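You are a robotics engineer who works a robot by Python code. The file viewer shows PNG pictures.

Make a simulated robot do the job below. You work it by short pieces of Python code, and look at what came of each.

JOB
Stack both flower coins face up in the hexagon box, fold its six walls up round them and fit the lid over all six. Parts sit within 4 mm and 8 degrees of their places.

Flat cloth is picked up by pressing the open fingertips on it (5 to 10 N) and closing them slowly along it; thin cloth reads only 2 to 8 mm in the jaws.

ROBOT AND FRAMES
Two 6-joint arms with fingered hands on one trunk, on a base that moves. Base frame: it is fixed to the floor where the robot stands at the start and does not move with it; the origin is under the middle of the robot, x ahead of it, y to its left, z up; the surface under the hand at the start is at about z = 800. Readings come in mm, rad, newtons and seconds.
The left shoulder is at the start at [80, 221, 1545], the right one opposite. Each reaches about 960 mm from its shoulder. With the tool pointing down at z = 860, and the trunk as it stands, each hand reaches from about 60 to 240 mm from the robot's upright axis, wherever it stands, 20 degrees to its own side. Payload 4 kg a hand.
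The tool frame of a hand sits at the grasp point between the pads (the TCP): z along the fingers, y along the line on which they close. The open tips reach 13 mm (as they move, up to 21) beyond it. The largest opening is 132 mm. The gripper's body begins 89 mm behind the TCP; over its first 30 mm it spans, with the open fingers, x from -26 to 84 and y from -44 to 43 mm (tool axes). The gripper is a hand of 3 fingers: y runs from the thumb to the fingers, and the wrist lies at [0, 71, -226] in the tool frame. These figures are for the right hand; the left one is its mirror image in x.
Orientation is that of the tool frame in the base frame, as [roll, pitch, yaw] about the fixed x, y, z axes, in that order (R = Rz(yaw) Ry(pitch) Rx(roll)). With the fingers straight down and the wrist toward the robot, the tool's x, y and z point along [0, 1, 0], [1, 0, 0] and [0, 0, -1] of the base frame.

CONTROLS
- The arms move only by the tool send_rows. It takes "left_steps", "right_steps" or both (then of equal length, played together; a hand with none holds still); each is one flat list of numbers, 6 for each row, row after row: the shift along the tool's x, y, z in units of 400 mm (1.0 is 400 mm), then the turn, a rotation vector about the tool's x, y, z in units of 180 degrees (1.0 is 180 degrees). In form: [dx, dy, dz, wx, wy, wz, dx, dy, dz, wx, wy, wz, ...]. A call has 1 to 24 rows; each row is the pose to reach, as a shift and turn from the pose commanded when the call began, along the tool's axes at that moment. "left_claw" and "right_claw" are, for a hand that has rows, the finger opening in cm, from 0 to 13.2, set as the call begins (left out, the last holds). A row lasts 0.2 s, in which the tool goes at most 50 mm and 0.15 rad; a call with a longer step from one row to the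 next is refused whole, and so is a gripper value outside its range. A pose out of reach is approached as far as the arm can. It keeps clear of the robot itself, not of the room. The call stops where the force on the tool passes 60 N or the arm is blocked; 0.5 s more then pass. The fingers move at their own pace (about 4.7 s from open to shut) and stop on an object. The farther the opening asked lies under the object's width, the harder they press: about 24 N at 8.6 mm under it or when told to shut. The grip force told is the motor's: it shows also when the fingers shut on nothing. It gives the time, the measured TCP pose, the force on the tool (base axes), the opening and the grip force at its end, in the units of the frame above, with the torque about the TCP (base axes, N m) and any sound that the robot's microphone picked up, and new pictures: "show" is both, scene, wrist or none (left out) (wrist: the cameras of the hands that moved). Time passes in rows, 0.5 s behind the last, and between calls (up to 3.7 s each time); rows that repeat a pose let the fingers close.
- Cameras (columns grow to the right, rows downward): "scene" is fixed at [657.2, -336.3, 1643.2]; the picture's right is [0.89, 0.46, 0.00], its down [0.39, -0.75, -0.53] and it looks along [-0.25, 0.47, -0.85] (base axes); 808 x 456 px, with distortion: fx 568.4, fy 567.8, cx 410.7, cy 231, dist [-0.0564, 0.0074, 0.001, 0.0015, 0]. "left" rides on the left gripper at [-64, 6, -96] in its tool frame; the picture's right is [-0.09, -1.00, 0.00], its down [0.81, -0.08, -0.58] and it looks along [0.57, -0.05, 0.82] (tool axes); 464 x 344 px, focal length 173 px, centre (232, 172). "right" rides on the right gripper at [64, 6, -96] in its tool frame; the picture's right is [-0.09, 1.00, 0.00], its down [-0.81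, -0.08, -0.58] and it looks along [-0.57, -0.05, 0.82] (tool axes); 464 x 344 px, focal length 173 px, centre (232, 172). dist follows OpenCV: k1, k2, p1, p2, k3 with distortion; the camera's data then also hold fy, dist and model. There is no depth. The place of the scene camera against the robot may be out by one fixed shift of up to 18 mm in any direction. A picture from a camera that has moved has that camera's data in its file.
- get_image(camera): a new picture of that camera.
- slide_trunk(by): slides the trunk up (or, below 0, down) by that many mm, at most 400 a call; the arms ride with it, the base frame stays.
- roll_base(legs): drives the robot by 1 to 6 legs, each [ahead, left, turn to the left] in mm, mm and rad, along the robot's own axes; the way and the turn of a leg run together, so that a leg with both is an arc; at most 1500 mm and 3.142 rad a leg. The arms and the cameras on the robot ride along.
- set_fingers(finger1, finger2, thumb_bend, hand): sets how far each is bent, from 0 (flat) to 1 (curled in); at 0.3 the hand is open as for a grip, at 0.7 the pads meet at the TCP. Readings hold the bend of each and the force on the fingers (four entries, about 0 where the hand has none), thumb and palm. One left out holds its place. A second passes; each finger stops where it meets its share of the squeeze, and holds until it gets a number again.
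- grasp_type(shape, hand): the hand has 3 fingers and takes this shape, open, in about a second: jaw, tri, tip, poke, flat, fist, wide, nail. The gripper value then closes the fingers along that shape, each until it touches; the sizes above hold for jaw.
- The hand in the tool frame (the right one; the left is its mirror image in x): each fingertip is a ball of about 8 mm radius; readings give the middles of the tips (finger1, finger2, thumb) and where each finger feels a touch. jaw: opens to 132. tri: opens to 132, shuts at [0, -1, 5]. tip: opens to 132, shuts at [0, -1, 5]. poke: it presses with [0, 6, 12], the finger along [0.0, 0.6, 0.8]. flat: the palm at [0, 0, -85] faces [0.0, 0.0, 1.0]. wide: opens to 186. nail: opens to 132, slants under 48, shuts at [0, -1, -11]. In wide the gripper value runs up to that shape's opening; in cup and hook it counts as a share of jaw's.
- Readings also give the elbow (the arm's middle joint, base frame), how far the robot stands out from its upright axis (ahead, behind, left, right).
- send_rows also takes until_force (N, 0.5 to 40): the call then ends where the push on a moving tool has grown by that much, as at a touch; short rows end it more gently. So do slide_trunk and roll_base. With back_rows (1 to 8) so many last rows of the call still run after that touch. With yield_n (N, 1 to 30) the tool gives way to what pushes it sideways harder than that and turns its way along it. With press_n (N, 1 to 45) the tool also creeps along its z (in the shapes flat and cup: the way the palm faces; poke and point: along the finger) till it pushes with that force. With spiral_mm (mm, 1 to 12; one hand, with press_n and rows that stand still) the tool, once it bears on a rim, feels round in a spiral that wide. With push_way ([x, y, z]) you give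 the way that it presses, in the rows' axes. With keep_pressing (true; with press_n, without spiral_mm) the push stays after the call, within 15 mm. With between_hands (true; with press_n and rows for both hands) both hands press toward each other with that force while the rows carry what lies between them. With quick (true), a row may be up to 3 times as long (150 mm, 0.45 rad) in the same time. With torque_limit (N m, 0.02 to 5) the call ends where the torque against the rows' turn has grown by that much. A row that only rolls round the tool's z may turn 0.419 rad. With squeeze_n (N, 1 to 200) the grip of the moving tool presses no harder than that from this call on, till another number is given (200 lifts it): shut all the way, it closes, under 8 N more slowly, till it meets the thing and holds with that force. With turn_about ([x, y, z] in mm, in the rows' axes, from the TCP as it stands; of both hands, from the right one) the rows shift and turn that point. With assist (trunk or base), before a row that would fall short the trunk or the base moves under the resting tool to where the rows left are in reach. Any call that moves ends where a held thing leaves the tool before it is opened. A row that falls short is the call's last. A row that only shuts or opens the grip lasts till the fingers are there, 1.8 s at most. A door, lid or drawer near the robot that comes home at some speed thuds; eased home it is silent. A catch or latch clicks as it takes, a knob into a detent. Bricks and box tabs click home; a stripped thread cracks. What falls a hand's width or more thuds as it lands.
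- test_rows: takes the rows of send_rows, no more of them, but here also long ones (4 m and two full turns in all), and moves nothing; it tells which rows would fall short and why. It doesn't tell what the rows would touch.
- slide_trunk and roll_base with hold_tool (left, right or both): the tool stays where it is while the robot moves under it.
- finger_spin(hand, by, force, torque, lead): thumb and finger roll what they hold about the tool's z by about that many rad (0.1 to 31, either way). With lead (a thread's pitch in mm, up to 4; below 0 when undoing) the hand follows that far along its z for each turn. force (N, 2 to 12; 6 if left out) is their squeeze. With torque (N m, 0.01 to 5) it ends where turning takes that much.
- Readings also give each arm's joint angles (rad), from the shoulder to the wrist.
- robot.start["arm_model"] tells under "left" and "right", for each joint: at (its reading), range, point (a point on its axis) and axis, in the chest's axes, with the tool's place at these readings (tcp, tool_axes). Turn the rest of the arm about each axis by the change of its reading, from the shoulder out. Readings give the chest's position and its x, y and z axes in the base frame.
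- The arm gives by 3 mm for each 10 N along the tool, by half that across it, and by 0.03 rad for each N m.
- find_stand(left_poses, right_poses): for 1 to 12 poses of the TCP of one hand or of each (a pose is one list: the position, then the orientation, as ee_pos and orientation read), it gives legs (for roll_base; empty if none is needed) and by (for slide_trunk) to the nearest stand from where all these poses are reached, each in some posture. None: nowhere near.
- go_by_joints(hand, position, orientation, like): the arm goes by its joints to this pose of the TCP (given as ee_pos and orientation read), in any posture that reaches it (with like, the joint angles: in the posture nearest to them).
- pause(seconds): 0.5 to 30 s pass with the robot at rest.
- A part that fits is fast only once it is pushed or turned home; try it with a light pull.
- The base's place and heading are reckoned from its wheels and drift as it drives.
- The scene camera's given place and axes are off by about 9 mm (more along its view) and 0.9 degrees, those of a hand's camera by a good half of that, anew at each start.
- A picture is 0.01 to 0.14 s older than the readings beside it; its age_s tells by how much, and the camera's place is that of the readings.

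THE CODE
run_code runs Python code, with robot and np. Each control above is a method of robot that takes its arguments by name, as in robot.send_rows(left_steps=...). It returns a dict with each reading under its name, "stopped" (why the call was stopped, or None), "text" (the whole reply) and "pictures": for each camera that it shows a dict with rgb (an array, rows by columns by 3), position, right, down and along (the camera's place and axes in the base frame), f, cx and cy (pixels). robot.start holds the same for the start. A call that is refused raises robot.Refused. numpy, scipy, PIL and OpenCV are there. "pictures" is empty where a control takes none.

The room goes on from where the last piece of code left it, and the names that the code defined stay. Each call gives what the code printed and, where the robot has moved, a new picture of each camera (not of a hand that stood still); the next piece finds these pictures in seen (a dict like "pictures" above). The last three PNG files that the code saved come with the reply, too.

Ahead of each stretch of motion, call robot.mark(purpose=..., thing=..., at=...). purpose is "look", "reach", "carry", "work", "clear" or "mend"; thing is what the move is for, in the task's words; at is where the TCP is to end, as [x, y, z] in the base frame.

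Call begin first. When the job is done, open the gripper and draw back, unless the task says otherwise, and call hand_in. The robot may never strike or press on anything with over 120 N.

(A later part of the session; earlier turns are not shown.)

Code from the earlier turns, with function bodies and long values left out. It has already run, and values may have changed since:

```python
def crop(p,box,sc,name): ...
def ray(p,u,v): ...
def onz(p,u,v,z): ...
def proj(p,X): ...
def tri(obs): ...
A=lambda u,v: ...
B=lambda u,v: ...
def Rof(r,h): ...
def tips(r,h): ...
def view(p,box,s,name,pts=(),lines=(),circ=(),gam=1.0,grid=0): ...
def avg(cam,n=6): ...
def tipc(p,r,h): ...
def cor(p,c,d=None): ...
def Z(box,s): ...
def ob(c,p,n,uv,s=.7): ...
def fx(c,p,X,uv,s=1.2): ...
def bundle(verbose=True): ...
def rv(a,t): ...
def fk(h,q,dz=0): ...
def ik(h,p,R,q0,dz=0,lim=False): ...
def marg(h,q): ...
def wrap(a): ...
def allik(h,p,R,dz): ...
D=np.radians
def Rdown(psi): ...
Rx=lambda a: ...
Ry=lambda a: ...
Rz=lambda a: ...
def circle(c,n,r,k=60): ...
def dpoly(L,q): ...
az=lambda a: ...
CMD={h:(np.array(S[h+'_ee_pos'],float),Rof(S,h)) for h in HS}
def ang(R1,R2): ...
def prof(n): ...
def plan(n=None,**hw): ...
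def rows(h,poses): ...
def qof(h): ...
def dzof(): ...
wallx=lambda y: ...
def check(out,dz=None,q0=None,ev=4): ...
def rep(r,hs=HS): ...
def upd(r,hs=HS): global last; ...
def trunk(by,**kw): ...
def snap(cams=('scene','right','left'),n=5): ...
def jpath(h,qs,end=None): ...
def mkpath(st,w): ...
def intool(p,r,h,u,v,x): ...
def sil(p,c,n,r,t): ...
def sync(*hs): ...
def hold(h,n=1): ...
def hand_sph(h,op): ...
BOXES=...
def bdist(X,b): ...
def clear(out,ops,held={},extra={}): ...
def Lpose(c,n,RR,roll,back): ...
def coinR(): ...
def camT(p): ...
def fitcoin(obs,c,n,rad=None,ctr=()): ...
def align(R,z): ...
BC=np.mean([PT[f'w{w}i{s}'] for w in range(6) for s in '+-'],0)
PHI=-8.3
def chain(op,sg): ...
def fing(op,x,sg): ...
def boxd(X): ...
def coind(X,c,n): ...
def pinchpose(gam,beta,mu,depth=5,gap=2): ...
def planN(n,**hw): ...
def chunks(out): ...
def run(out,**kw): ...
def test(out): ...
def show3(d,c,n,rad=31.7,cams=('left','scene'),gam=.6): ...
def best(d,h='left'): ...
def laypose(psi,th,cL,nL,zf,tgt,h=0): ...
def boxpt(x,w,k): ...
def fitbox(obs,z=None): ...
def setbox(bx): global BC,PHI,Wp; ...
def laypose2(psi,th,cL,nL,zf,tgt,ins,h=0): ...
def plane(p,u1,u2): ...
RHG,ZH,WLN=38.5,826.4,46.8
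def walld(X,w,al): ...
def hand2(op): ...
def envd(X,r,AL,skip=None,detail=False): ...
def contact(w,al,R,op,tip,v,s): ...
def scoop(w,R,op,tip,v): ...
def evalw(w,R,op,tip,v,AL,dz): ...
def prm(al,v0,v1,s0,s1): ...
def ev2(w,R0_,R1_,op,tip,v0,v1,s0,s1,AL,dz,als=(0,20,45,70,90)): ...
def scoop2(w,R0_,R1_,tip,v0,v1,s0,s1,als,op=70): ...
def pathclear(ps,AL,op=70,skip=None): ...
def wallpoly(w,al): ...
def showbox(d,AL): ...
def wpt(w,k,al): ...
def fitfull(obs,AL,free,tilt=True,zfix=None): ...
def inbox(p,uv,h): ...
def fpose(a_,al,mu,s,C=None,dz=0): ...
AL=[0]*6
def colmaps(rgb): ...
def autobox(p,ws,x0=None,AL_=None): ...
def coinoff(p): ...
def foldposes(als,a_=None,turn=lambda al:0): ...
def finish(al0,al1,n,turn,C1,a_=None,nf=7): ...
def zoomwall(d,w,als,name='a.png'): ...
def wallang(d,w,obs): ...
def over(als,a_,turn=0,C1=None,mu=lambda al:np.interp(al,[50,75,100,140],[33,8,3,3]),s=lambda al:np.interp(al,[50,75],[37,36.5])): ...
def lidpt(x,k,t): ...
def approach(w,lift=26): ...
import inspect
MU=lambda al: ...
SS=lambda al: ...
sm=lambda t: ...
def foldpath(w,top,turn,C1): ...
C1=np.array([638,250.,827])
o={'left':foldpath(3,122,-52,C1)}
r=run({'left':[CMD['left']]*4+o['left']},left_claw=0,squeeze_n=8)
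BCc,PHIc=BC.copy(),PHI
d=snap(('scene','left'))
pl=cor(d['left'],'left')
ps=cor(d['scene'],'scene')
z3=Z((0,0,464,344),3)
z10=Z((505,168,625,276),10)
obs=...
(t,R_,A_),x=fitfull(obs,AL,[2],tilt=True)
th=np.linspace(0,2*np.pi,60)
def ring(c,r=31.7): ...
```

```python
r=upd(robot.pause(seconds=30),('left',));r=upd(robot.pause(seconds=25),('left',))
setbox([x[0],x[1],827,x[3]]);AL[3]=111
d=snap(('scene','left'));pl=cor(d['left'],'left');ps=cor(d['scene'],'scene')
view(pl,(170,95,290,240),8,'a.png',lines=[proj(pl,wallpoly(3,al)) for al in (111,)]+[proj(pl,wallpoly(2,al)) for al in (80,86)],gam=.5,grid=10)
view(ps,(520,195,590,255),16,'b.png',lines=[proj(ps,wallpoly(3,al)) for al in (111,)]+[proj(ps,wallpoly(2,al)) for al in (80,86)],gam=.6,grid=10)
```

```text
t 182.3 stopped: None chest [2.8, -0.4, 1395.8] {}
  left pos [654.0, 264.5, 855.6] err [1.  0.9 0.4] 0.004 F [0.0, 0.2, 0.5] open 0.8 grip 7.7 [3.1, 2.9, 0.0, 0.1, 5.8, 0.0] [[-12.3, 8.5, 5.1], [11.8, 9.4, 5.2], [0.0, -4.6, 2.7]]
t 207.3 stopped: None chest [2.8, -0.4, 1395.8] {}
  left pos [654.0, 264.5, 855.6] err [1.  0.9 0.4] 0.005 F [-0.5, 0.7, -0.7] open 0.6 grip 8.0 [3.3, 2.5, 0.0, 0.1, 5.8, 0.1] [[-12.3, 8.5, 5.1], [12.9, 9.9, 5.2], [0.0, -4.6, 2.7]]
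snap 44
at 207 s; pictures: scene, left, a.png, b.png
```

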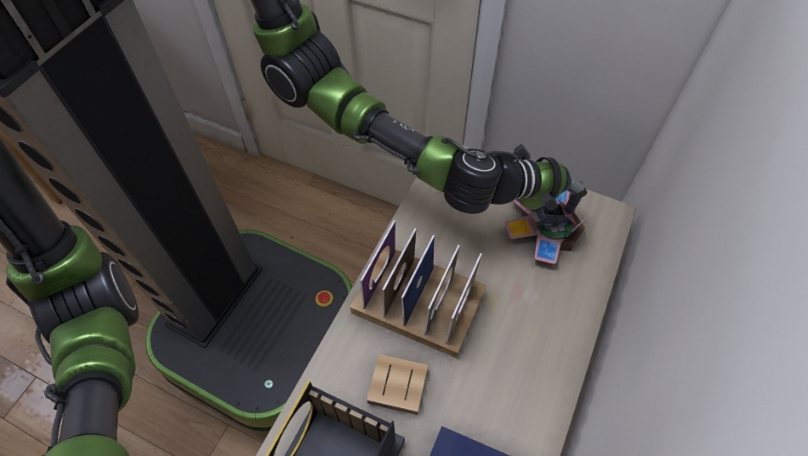

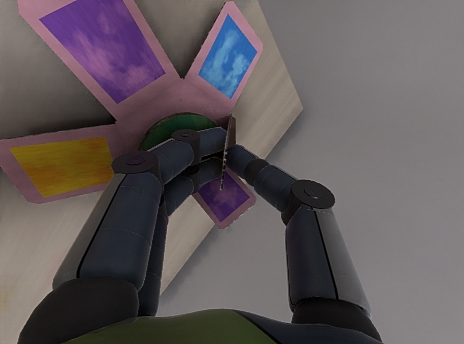

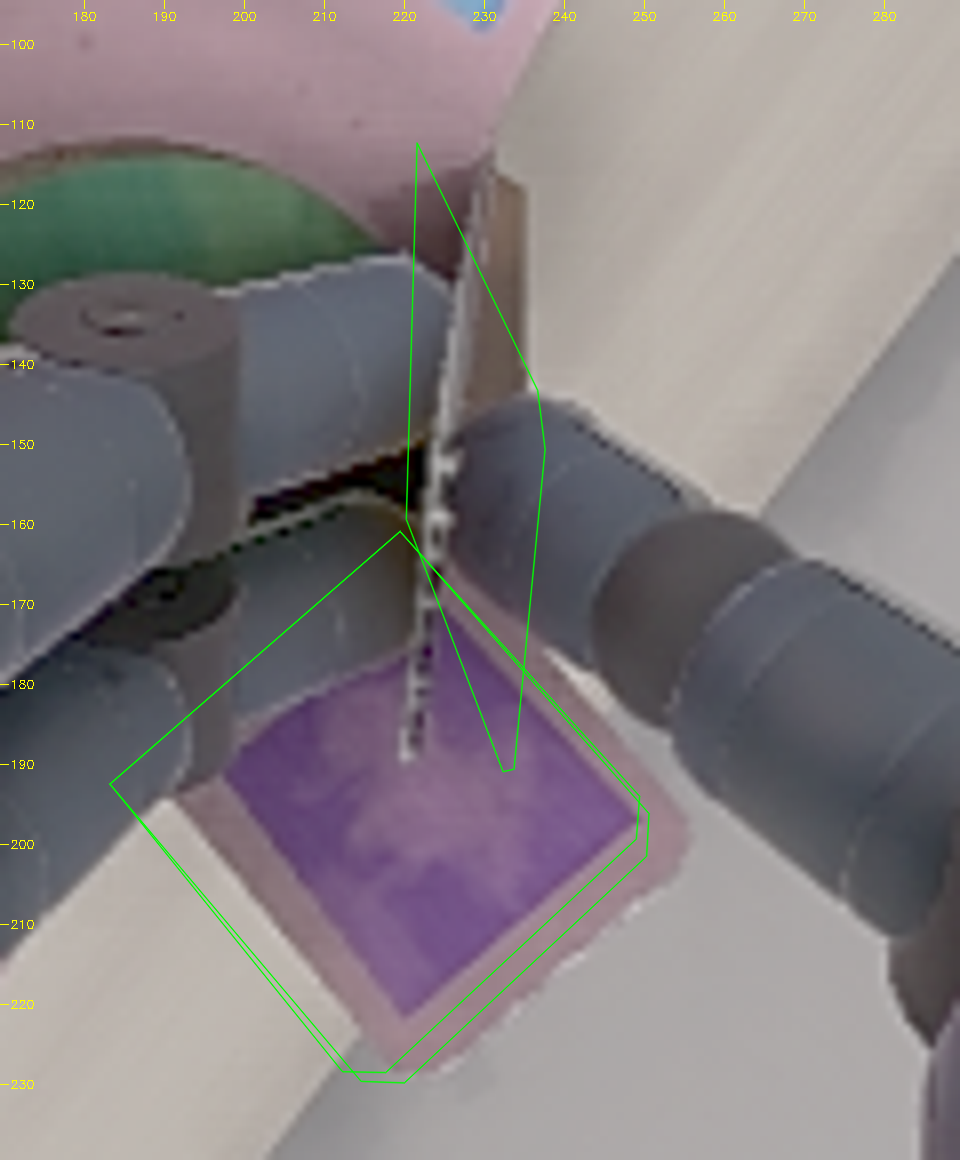

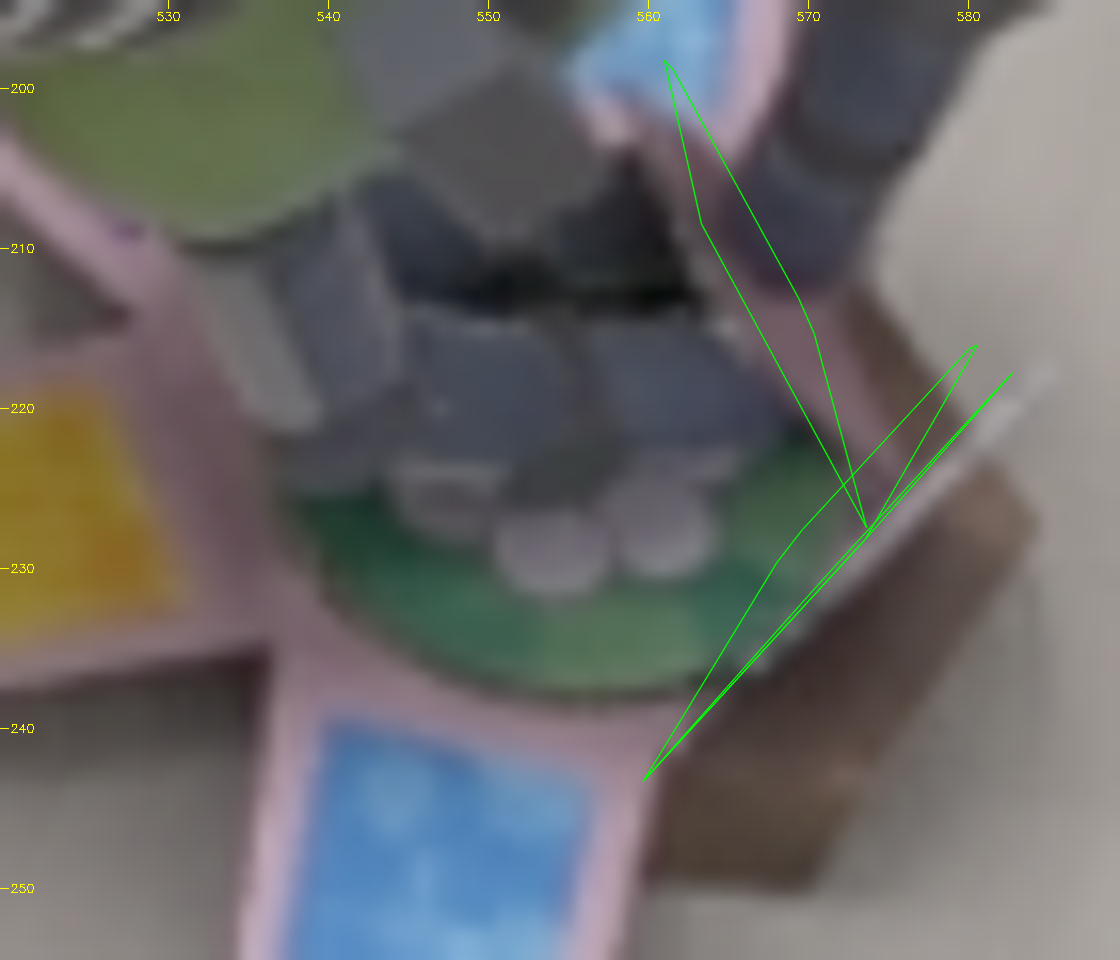

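```python
view(pl,(0,0,464,344),3,'a.png',gam=.6,grid=20)
hexp=lambda c,ap,ph,z:np.array([np.r_[c[:2],z]+az(ph+30+60*k)*ap/np.cos(D(30)) for k in range(7)])
view(ps,(495,180,605,280),11,'b.png',lines=[proj(ps,hexp([653,248.6],46,-8.3,z)) for z in(800,825.5)],gam=.6,grid=10)
z16=Z((520,195,590,255),16)
for uv,z in[((1038,520),800),((815,892),800),((855,772),825.5),((855,772),820),((1038,520),820),((1038,520),825.5),((865,290),820)]:print(onz(ps,*z16(*uv),z).round(1))
```

```text
[694.4 284.2 800. ]
[687.3 225.3 800. ]
[685.8 224.7 825.5]
[685.9 228.5 820. ]
[693.7 269.4 820. ]
[693.6 265.3 825.5]
[666.6 290.3 820. ]
at 207 s; pictures: a.png, b.png
```

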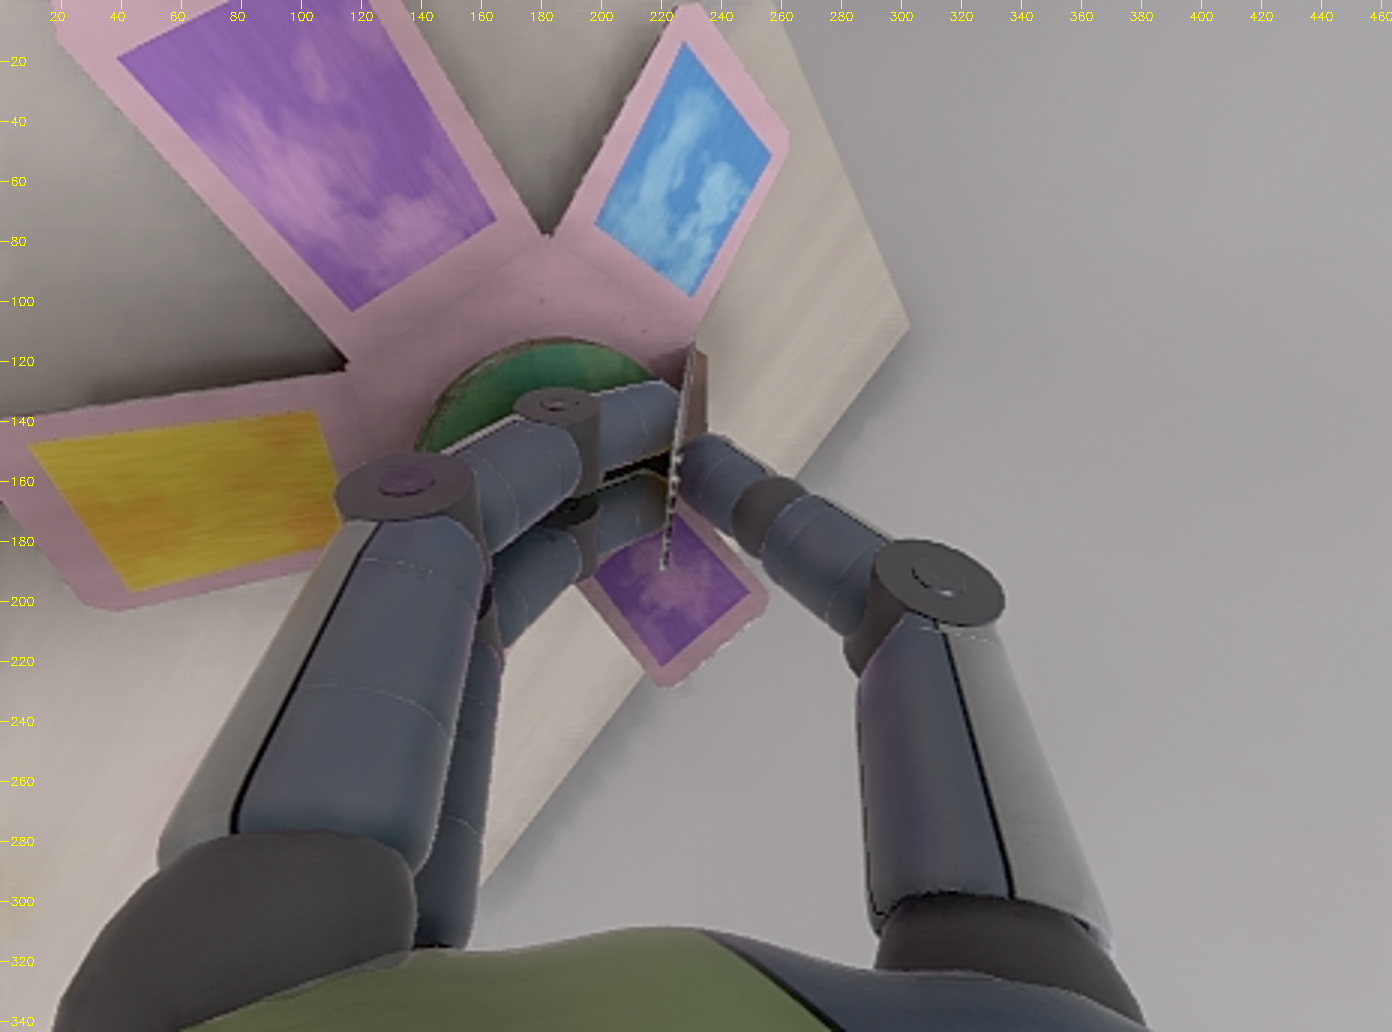

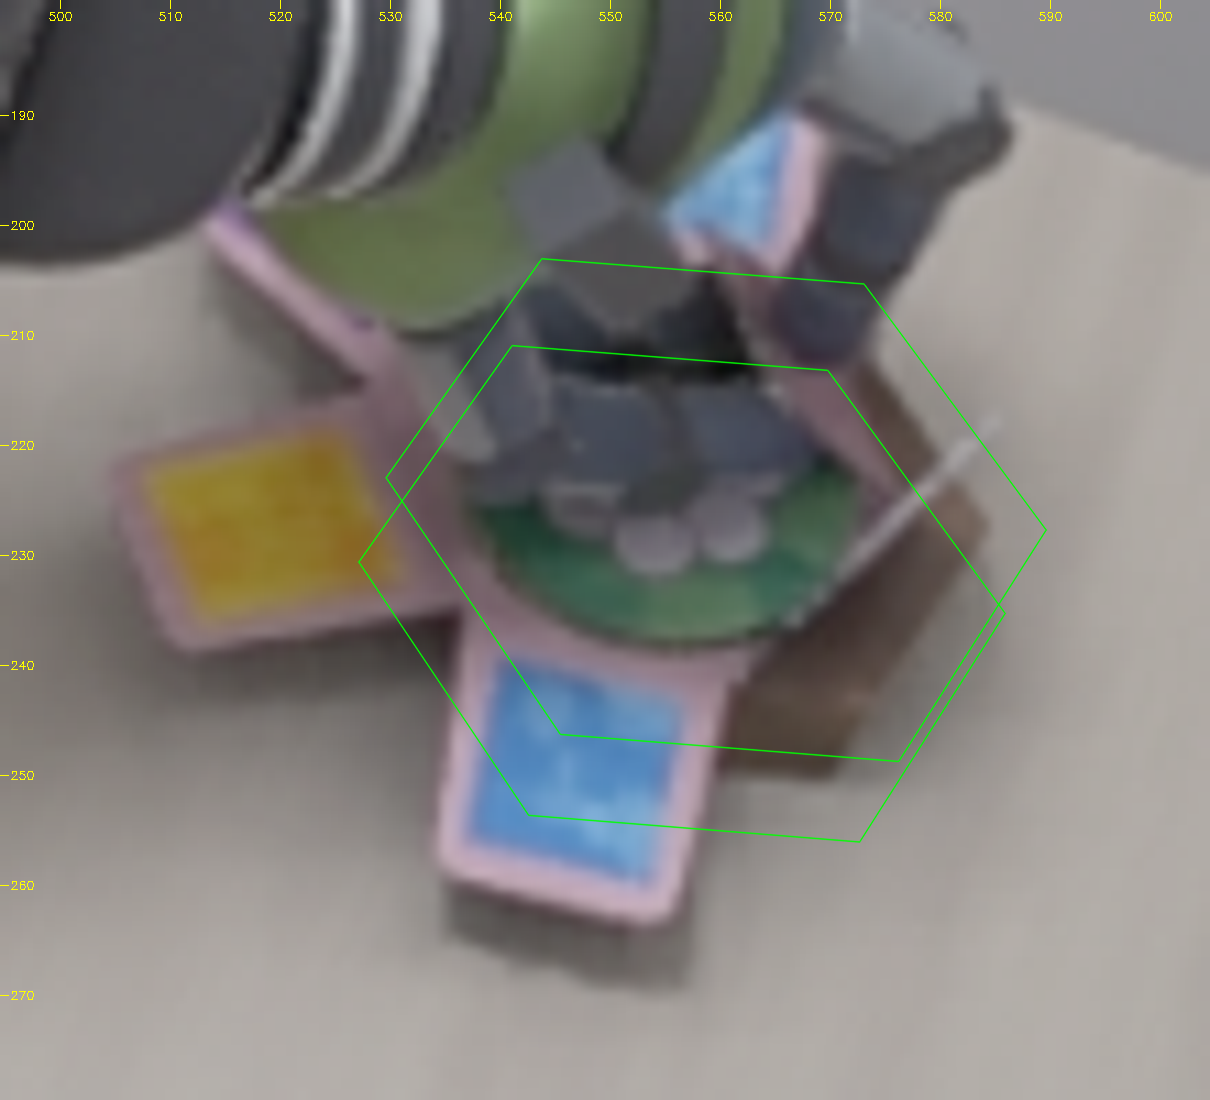

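```python
z11=Z((495,180,605,280),11);z8=Z((170,95,290,240),8)
obs=[(pl,4,'i+',z3(594,223)),(pl,4,'i-',z3(692,297)),(pl,4,'o+',z3(684,40)),(pl,4,'o-',z3(772,153)),(pl,5,'i-',z3(497,220)),(pl,5,'i+',z3(352,312)),(pl,5,'o+',z3(116,58)),(pl,0,'i-',z3(316,410)),(pl,0,'o+',z3(134,592)),(pl,0,'o-',z3(27,443)),
(pl,2,'o+',z3(751,592)),(pl,2,'o-',z3(661,667)),(ps,1,'i-',z11(500,655)),(ps,1,'i+',z11(686,696)),(ps,1,'o-',z11(465,840)),(ps,1,'o+',z11(652,886)),(ps,0,'i-',z11(338,425)),(ps,0,'i+',z11(408,582)),(ps,0,'o+',z11(205,620)),(ps,0,'o-',z11(140,468)),
(pl,3,'t-',z8(410,755)),(ps,2,'c+',z11(998,417)),(ps,3,'t+',z11(700,255))]
(t,R_,A_),x=fitfull(obs,AL,[2,3],tilt=True)
print('pinch in box frame',(Rz(180).T@R_.T@(CMD['left'][0]+CMD['left'][1]@[0,2,4]+[1,.9,.4]-t)).round(1))
ST=np.array([653,248.6,827.])
view(ps,(495,180,605,280),11,'b.png',lines=[proj(ps,hexp(ST,37,-8.3,z)) for z in(800,824.5)]+[proj(ps,t+(wallpoly(w,A_[w])-BC)@Rz(PHI)@R_.T) for w in range(6)],gam=.6,grid=10)
view(pl,(0,0,464,344),3,'a.png',lines=[proj(pl,hexp(ST,37,-8.3,z)) for z in(824.5,)]+[proj(pl,t+(wallpoly(w,A_[w])-BC)@Rz(PHI)@R_.T) for w in range(6)],gam=.6,grid=20)
```

```text
rms 0.67 [ 637.3  249.6  828.7 -139.2    0.9    0.6   79.9  128.6]
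pinch in box frame [23.   0.8 22.4]
at 207 s; pictures: b.png, a.png
```

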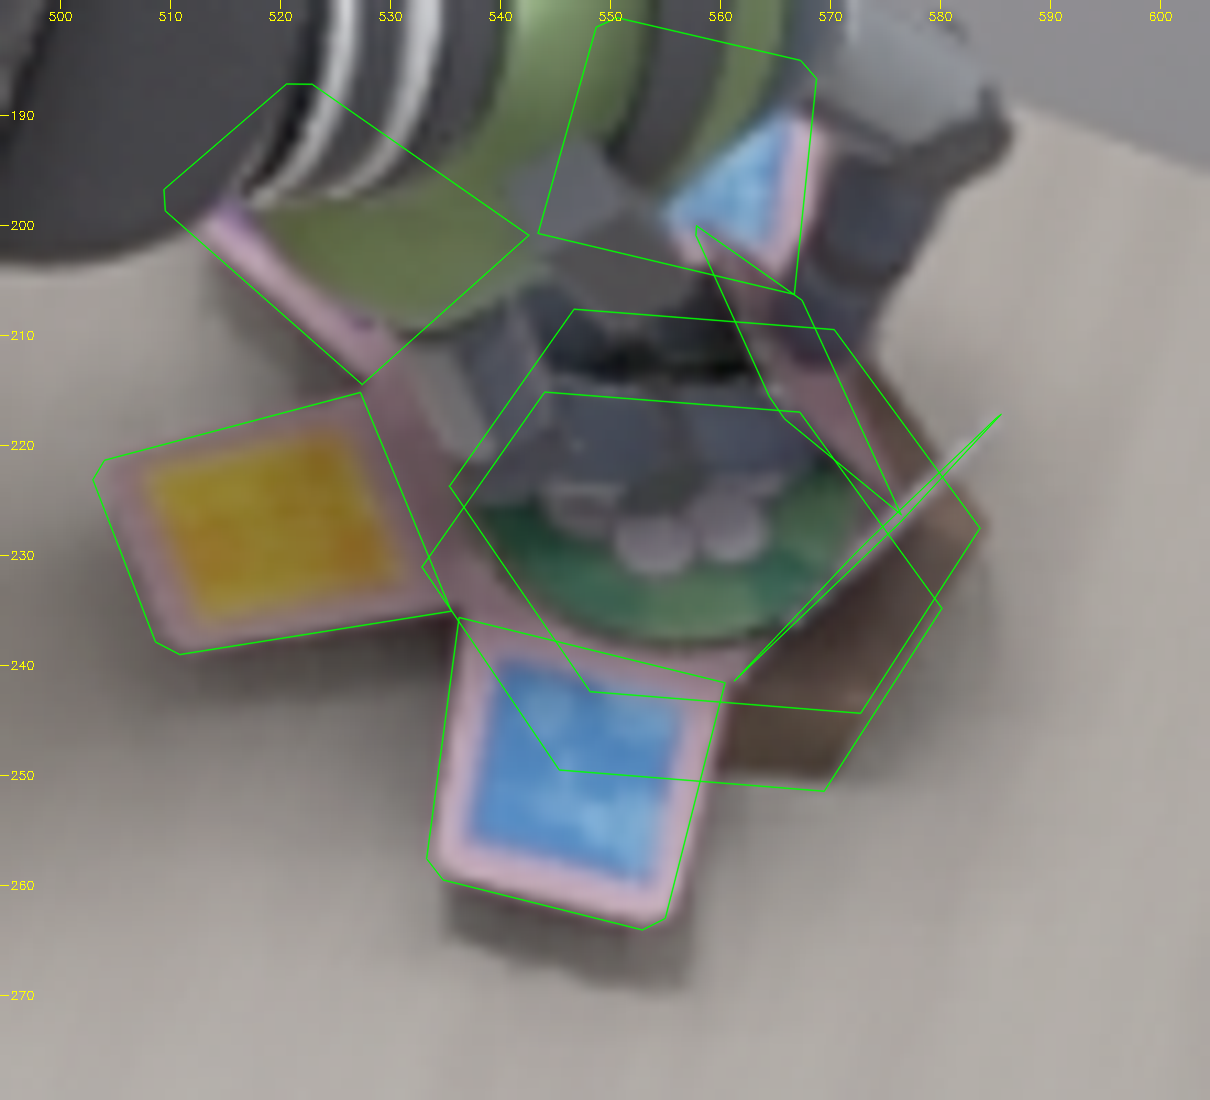

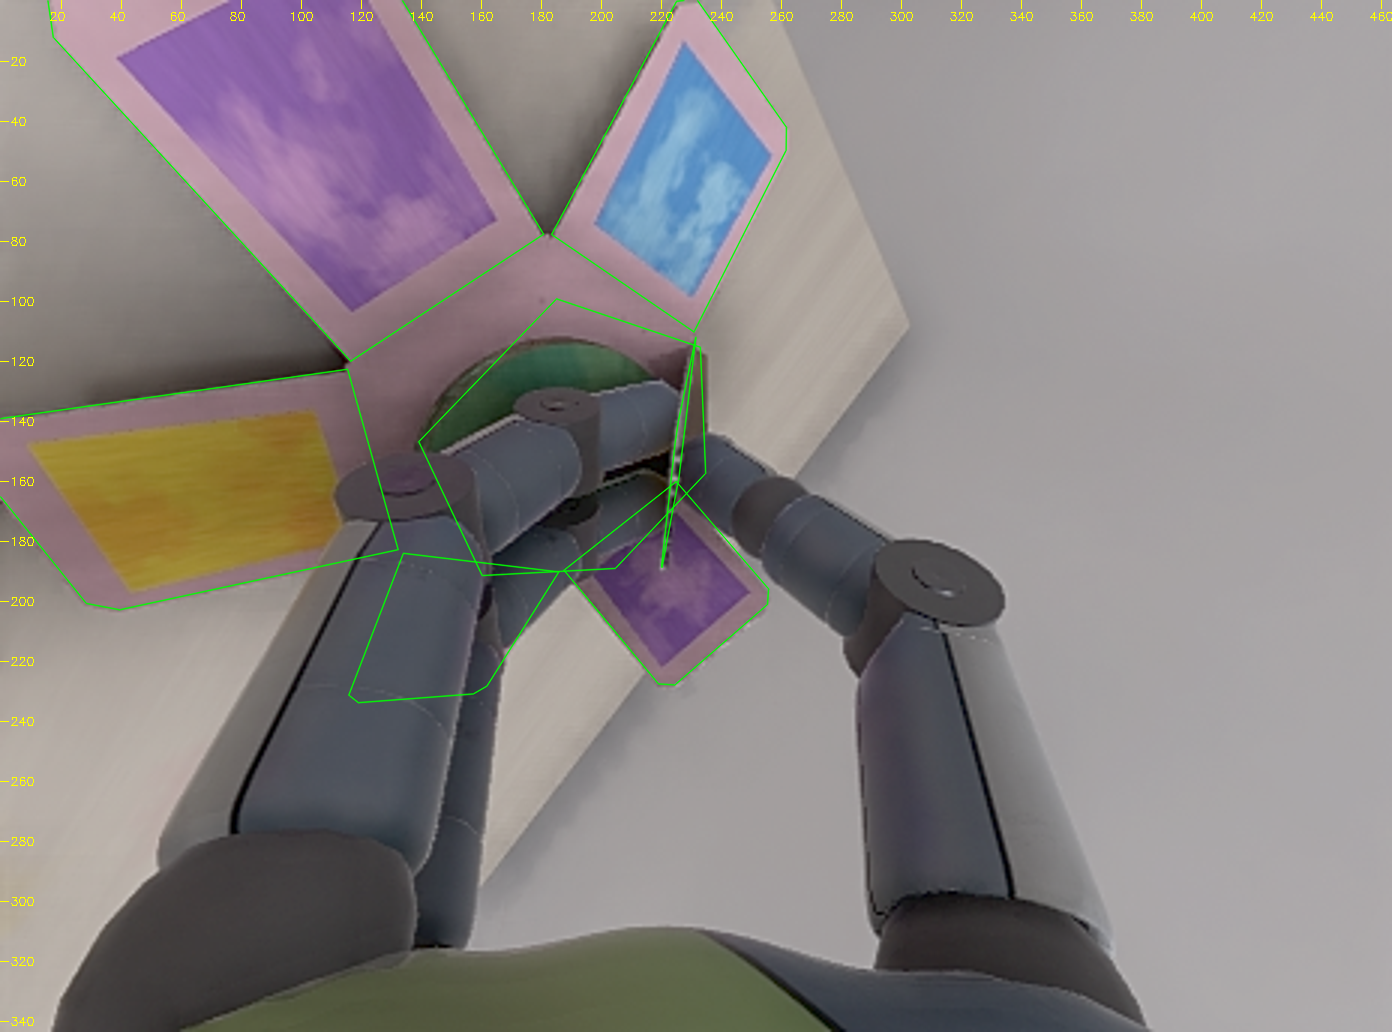

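```python
ST=np.array([653.3,248.8,827.])
def unfold(a_,C0,C1,al0,al1,mu0,mu1,s0,s1,turn=0,n=None):
    n=n or 2
    while True:
        ps_=[fpose(a_+turn*u,al0+(al1-al0)*u,mu0+(mu1-mu0)*u,s0+(s1-s0)*u,C0+(C1-C0)*u) for u in prof(n)]
        if all(ang(a[1],b[1])<.145 for a,b in zip([CMD['left']]+ps_[:-1],ps_)):return ps_
        n+=1
o={'left':unfold(PHIc+180,BCc,ST+[.7,.4,0],122,86,3,3,29.5,28.3)}
check(o,ev=3);clear(o,dict(left=25,right=18))
robot.mark(purpose='work',thing='second wall of the hexagon box',at=o['left'][-1][0].round().tolist())
r=run(o)
robot.mark(purpose='clear',thing='second wall of the hexagon box',at=o['left'][-1][0].round().tolist())
r=run(hold('left',1),left_claw=2.5)
setbox([ST[0],ST[1],827,-139.2]);AL[3]=80
d=snap(('scene','left'));ps=cor(d['scene'],'scene');pl=cor(d['left'],'left');showbox(d,AL)
```

```text
left 0 [654. 264. 856.] [-0.18  0.17  1.43 -1.19 -0.96 -1.82] 
left 3 [672. 271. 859.] [-0.06  0.34  1.37 -0.71 -1.08 -2.21] 
left 6 [684. 276. 859.] [ 0.02  0.49  1.2  -0.46 -1.18 -2.36] 
left rows 7 min margin 0.64 wall 20
{'l plates': (38, 0), 'l wall': (35, 6)}
t 209.4 stopped: None chest [3.0, -0.1, 1395.8] {}
  left pos [683.7, 275.9, 859.2] err [-0.4 -0.5 -0. ] 0.004 F [0.4, -0.5, 1.8] open 1.2 grip 8.1 [3.3, 3.1, 0.1, 0.0, 6.3, 0.0] [[-11.7, 7.9, 5.2], [12.9, 9.9, 5.2], [0.0, -4.6, 2.7]]
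t 210.7 stopped: None chest [3.4, 0.1, 1395.7] {}
  left pos [683.8, 276.4, 859.1] err [-0.3  0.  -0.1] 0.003 F [-0.2, 0.2, 0.3] open 25.1 grip 0.1 [0.0, 0.1, 0.0, 0.0, 0.0, 0.0] [[-10.9, 20.2, 5.1], [12.1, 19.9, 4.9], [0.0, -20.7, 4.5]]
snap 45
at 211 s; pictures: scene, left, a.png, b.png
```

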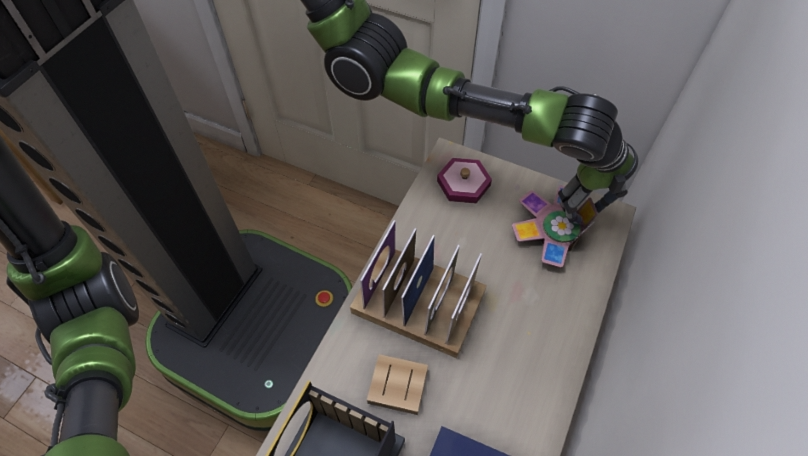

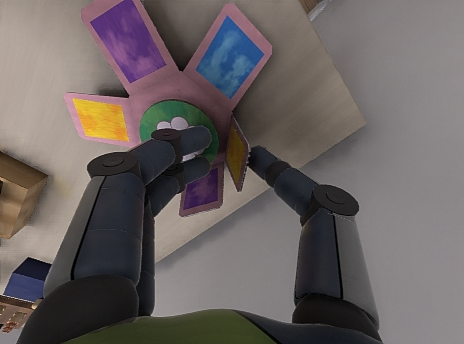

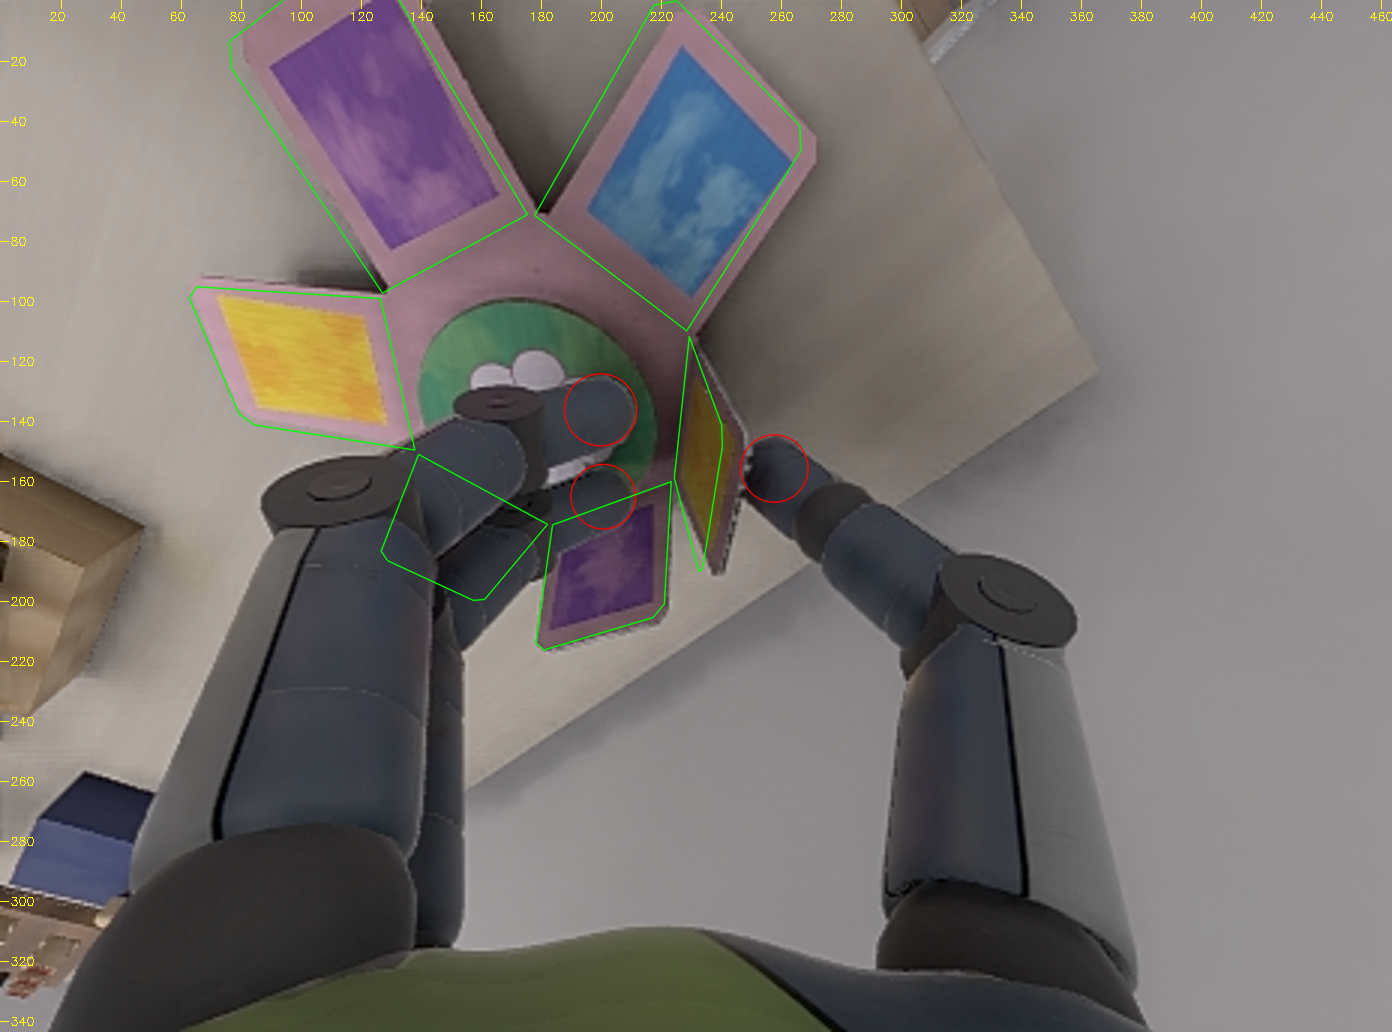

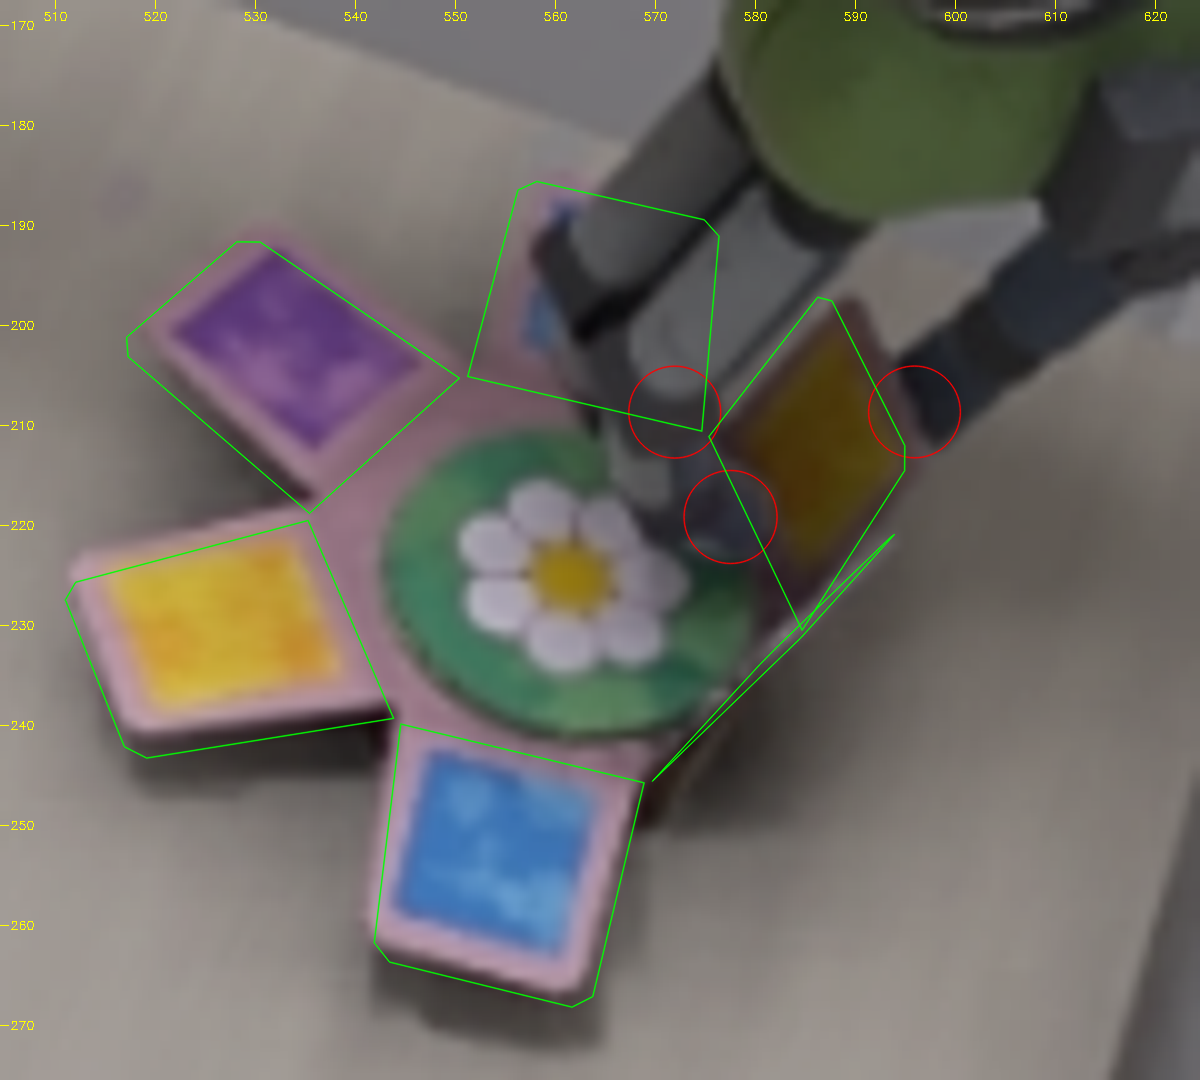

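```python
setbox(autobox(ps,[5,0,1]));coinoff(ps)
obs=[(pl,4,'i+',z3(586,210)),(pl,4,'i-',z3(692,298)),(pl,4,'o+',z3(682,44)),(pl,4,'o-',z3(795,166)),(pl,5,'i-',z3(500,194)),(pl,5,'i+',z3(392,250)),(pl,5,'o+',z3(269,67)),(pl,0,'i-',z3(364,316)),(pl,0,'i+',z3(388,426)),(pl,0,'o+',z3(256,406)),(pl,0,'o-',z3(216,295)),
(pl,2,'o+',z3(653,600)),(pl,2,'o-',z3(548,631)),(ps,1,'i-',z10(428,746)),(ps,1,'i+',z10(600,795)),(ps,1,'o-',z10(388,910)),(ps,1,'o+',z10(560,958)),(ps,0,'i-',z10(290,538)),(ps,0,'i+',z10(345,680)),(ps,0,'o+',z10(152,712)),(ps,0,'o-',z10(100,570)),
(pl,3,'t-',z3(722,572)),(ps,2,'c+',z10(895,545)),(ps,3,'t+',z10(855,300))]
(t,R_,A_),x=fitfull(obs,AL,[2,3],tilt=True)
zoomwall(d,3,[70,77])
```

```text
box [ 653.   250.9 -141.1] score 0.61
coin offset [ 3.3 -5.5] in box [0.9 6.4] area 35.0
rms 0.52 [ 653.9  250.1  827.1 -141.2   -0.8    0.1   80.2   76.1]
at 211 s; pictures: a.png
```

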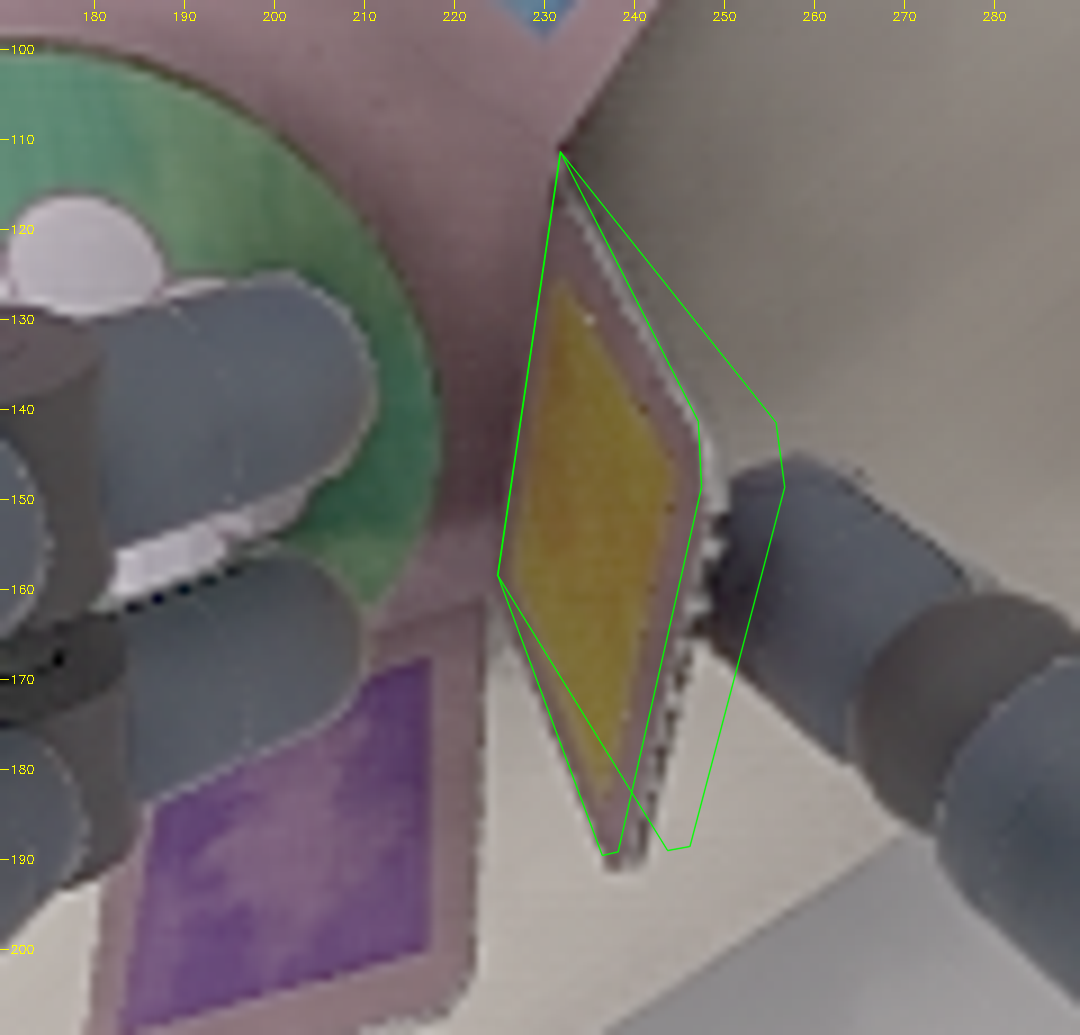

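```python
setbox([653.5,250.4,827,-141.1]);AL[3]=76.5;AL[2]=80.3
def tpose(a_,al,s,tilt,op=25,off=8.7,C=None):
    C=BC if C is None else C;R=Rdown(a_+180)@Rx(tilt)
    b=np.r_[C[:2],ZH]+az(a_)*(RHG+s*np.cos(D(al))+off*np.sin(D(al)))+[0,0,s*np.sin(D(al))-off*np.cos(D(al))]
    return b-R@[0,-(op/2+8.4),4.5],R
a3=PHI+180
st=[(66,36,-1),(72,44,-1),(80,44.5,-1),(90,41.5,-1),(101,38.5,-1),(111,36,-1),(118,34.6,-1)]
o={'left':[tpose(a3+3*max(0,1-i/2),*k) for i,k in enumerate(st)]}
print(CMD['left'][0]);check(o,ev=1);clear(o,dict(left=25,right=18));pathclear(o['left'],AL,25,skip=3)
o2={'left':[tpose(a3,*k) for k in[(124,33.8,-2),(132,32.6,-4),(138,31.6,-5),(140,31.2,-5)]]};pathclear(o2['left'],AL,25,skip=3);pathclear(o2['left'],[90]*6,25,skip=3)
for tl in(-10,-15,-20,-25):pathclear([tpose(a3,142,31,tl)],[90]*6,25,skip=3)
```

```text
[684.094 276.385 859.23 ]
left 0 [683. 277. 861.] [ 0.02  0.49  1.21 -0.46 -1.18 -2.37] 
left 1 [684. 276. 870.] [ 0.02  0.49  1.24 -0.44 -1.2  -2.41] 
left 2 [680. 272. 874.] [ 0.02  0.47  1.27 -0.43 -1.21 -2.44] 
left 3 [674. 267. 873.] [ 0.01  0.45  1.3  -0.43 -1.22 -2.43] 
left 4 [668. 262. 871.] [-0.    0.44  1.32 -0.43 -1.23 -2.43] 
left 5 [664. 259. 868.] [-0.01  0.42  1.33 -0.44 -1.23 -2.42] 
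left 6 [661. 256. 866.] [-0.01  0.41  1.34 -0.44 -1.23 -2.41] 
left rows 7 min margin 0.57 wall 19
{'l wall': (34, 1)}
{'base': (12.3, 0)}
{'base': (8.9, 3)}
{'w0': (-6.9, 3), 'w1': (1.9, 3), 'w5': (1.9, 3), 'base': (8.9, 3), 'w2': (13.7, 3), 'w4': (13.7, 3)}
{'base': (8.2, 0), 'w0': (-3.2, 0), 'w1': (2.9, 0), 'w2': (13.9, 0), 'w4': (13.9, 0), 'w5': (2.9, 0)}
{'base': (8.3, 0), 'w0': (0.8, 0), 'w1': (4.8, 0), 'w5': (4.8, 0)}
{'base': (8.5, 0), 'w0': (4.8, 0), 'w1': (7.0, 0), 'w5': (7.0, 0)}
{'base': (8.8, 0), 'w0': (8.6, 0), 'w1': (8.9, 0), 'w5': (8.9, 0)}
at 211 s; pictures: none, as the robot has not moved
```

```python
robot.mark(purpose='work',thing='second wall of the hexagon box',at=o2['left'][-1][0].round().tolist())
r=run(o)
AL[3]=118;d=snap(('scene','left'));ps=cor(d['scene'],'scene');pl=cor(d['left'],'left');showbox(d,AL);bx=autobox(ps,[5,0,1])
```

```text
t 212.5 stopped: None chest [3.2, 0.0, 1395.7] {}
  left pos [660.9, 257.3, 865.9] err [0.3 1.2 0. ] 0.005 F [0.6, -0.4, 0.3] open 25.6 grip 0.1 [0.1, 0.0, 0.0, 0.0, 0.1, 0.0] [[-10.9, 20.2, 5.1], [12.1, 19.9, 4.9], [0.0, -20.7, 4.5]]
snap 46
box [ 639.2  239.  -139.8] score 0.62
at 212 s; pictures: scene, left, a.png, b.png
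```

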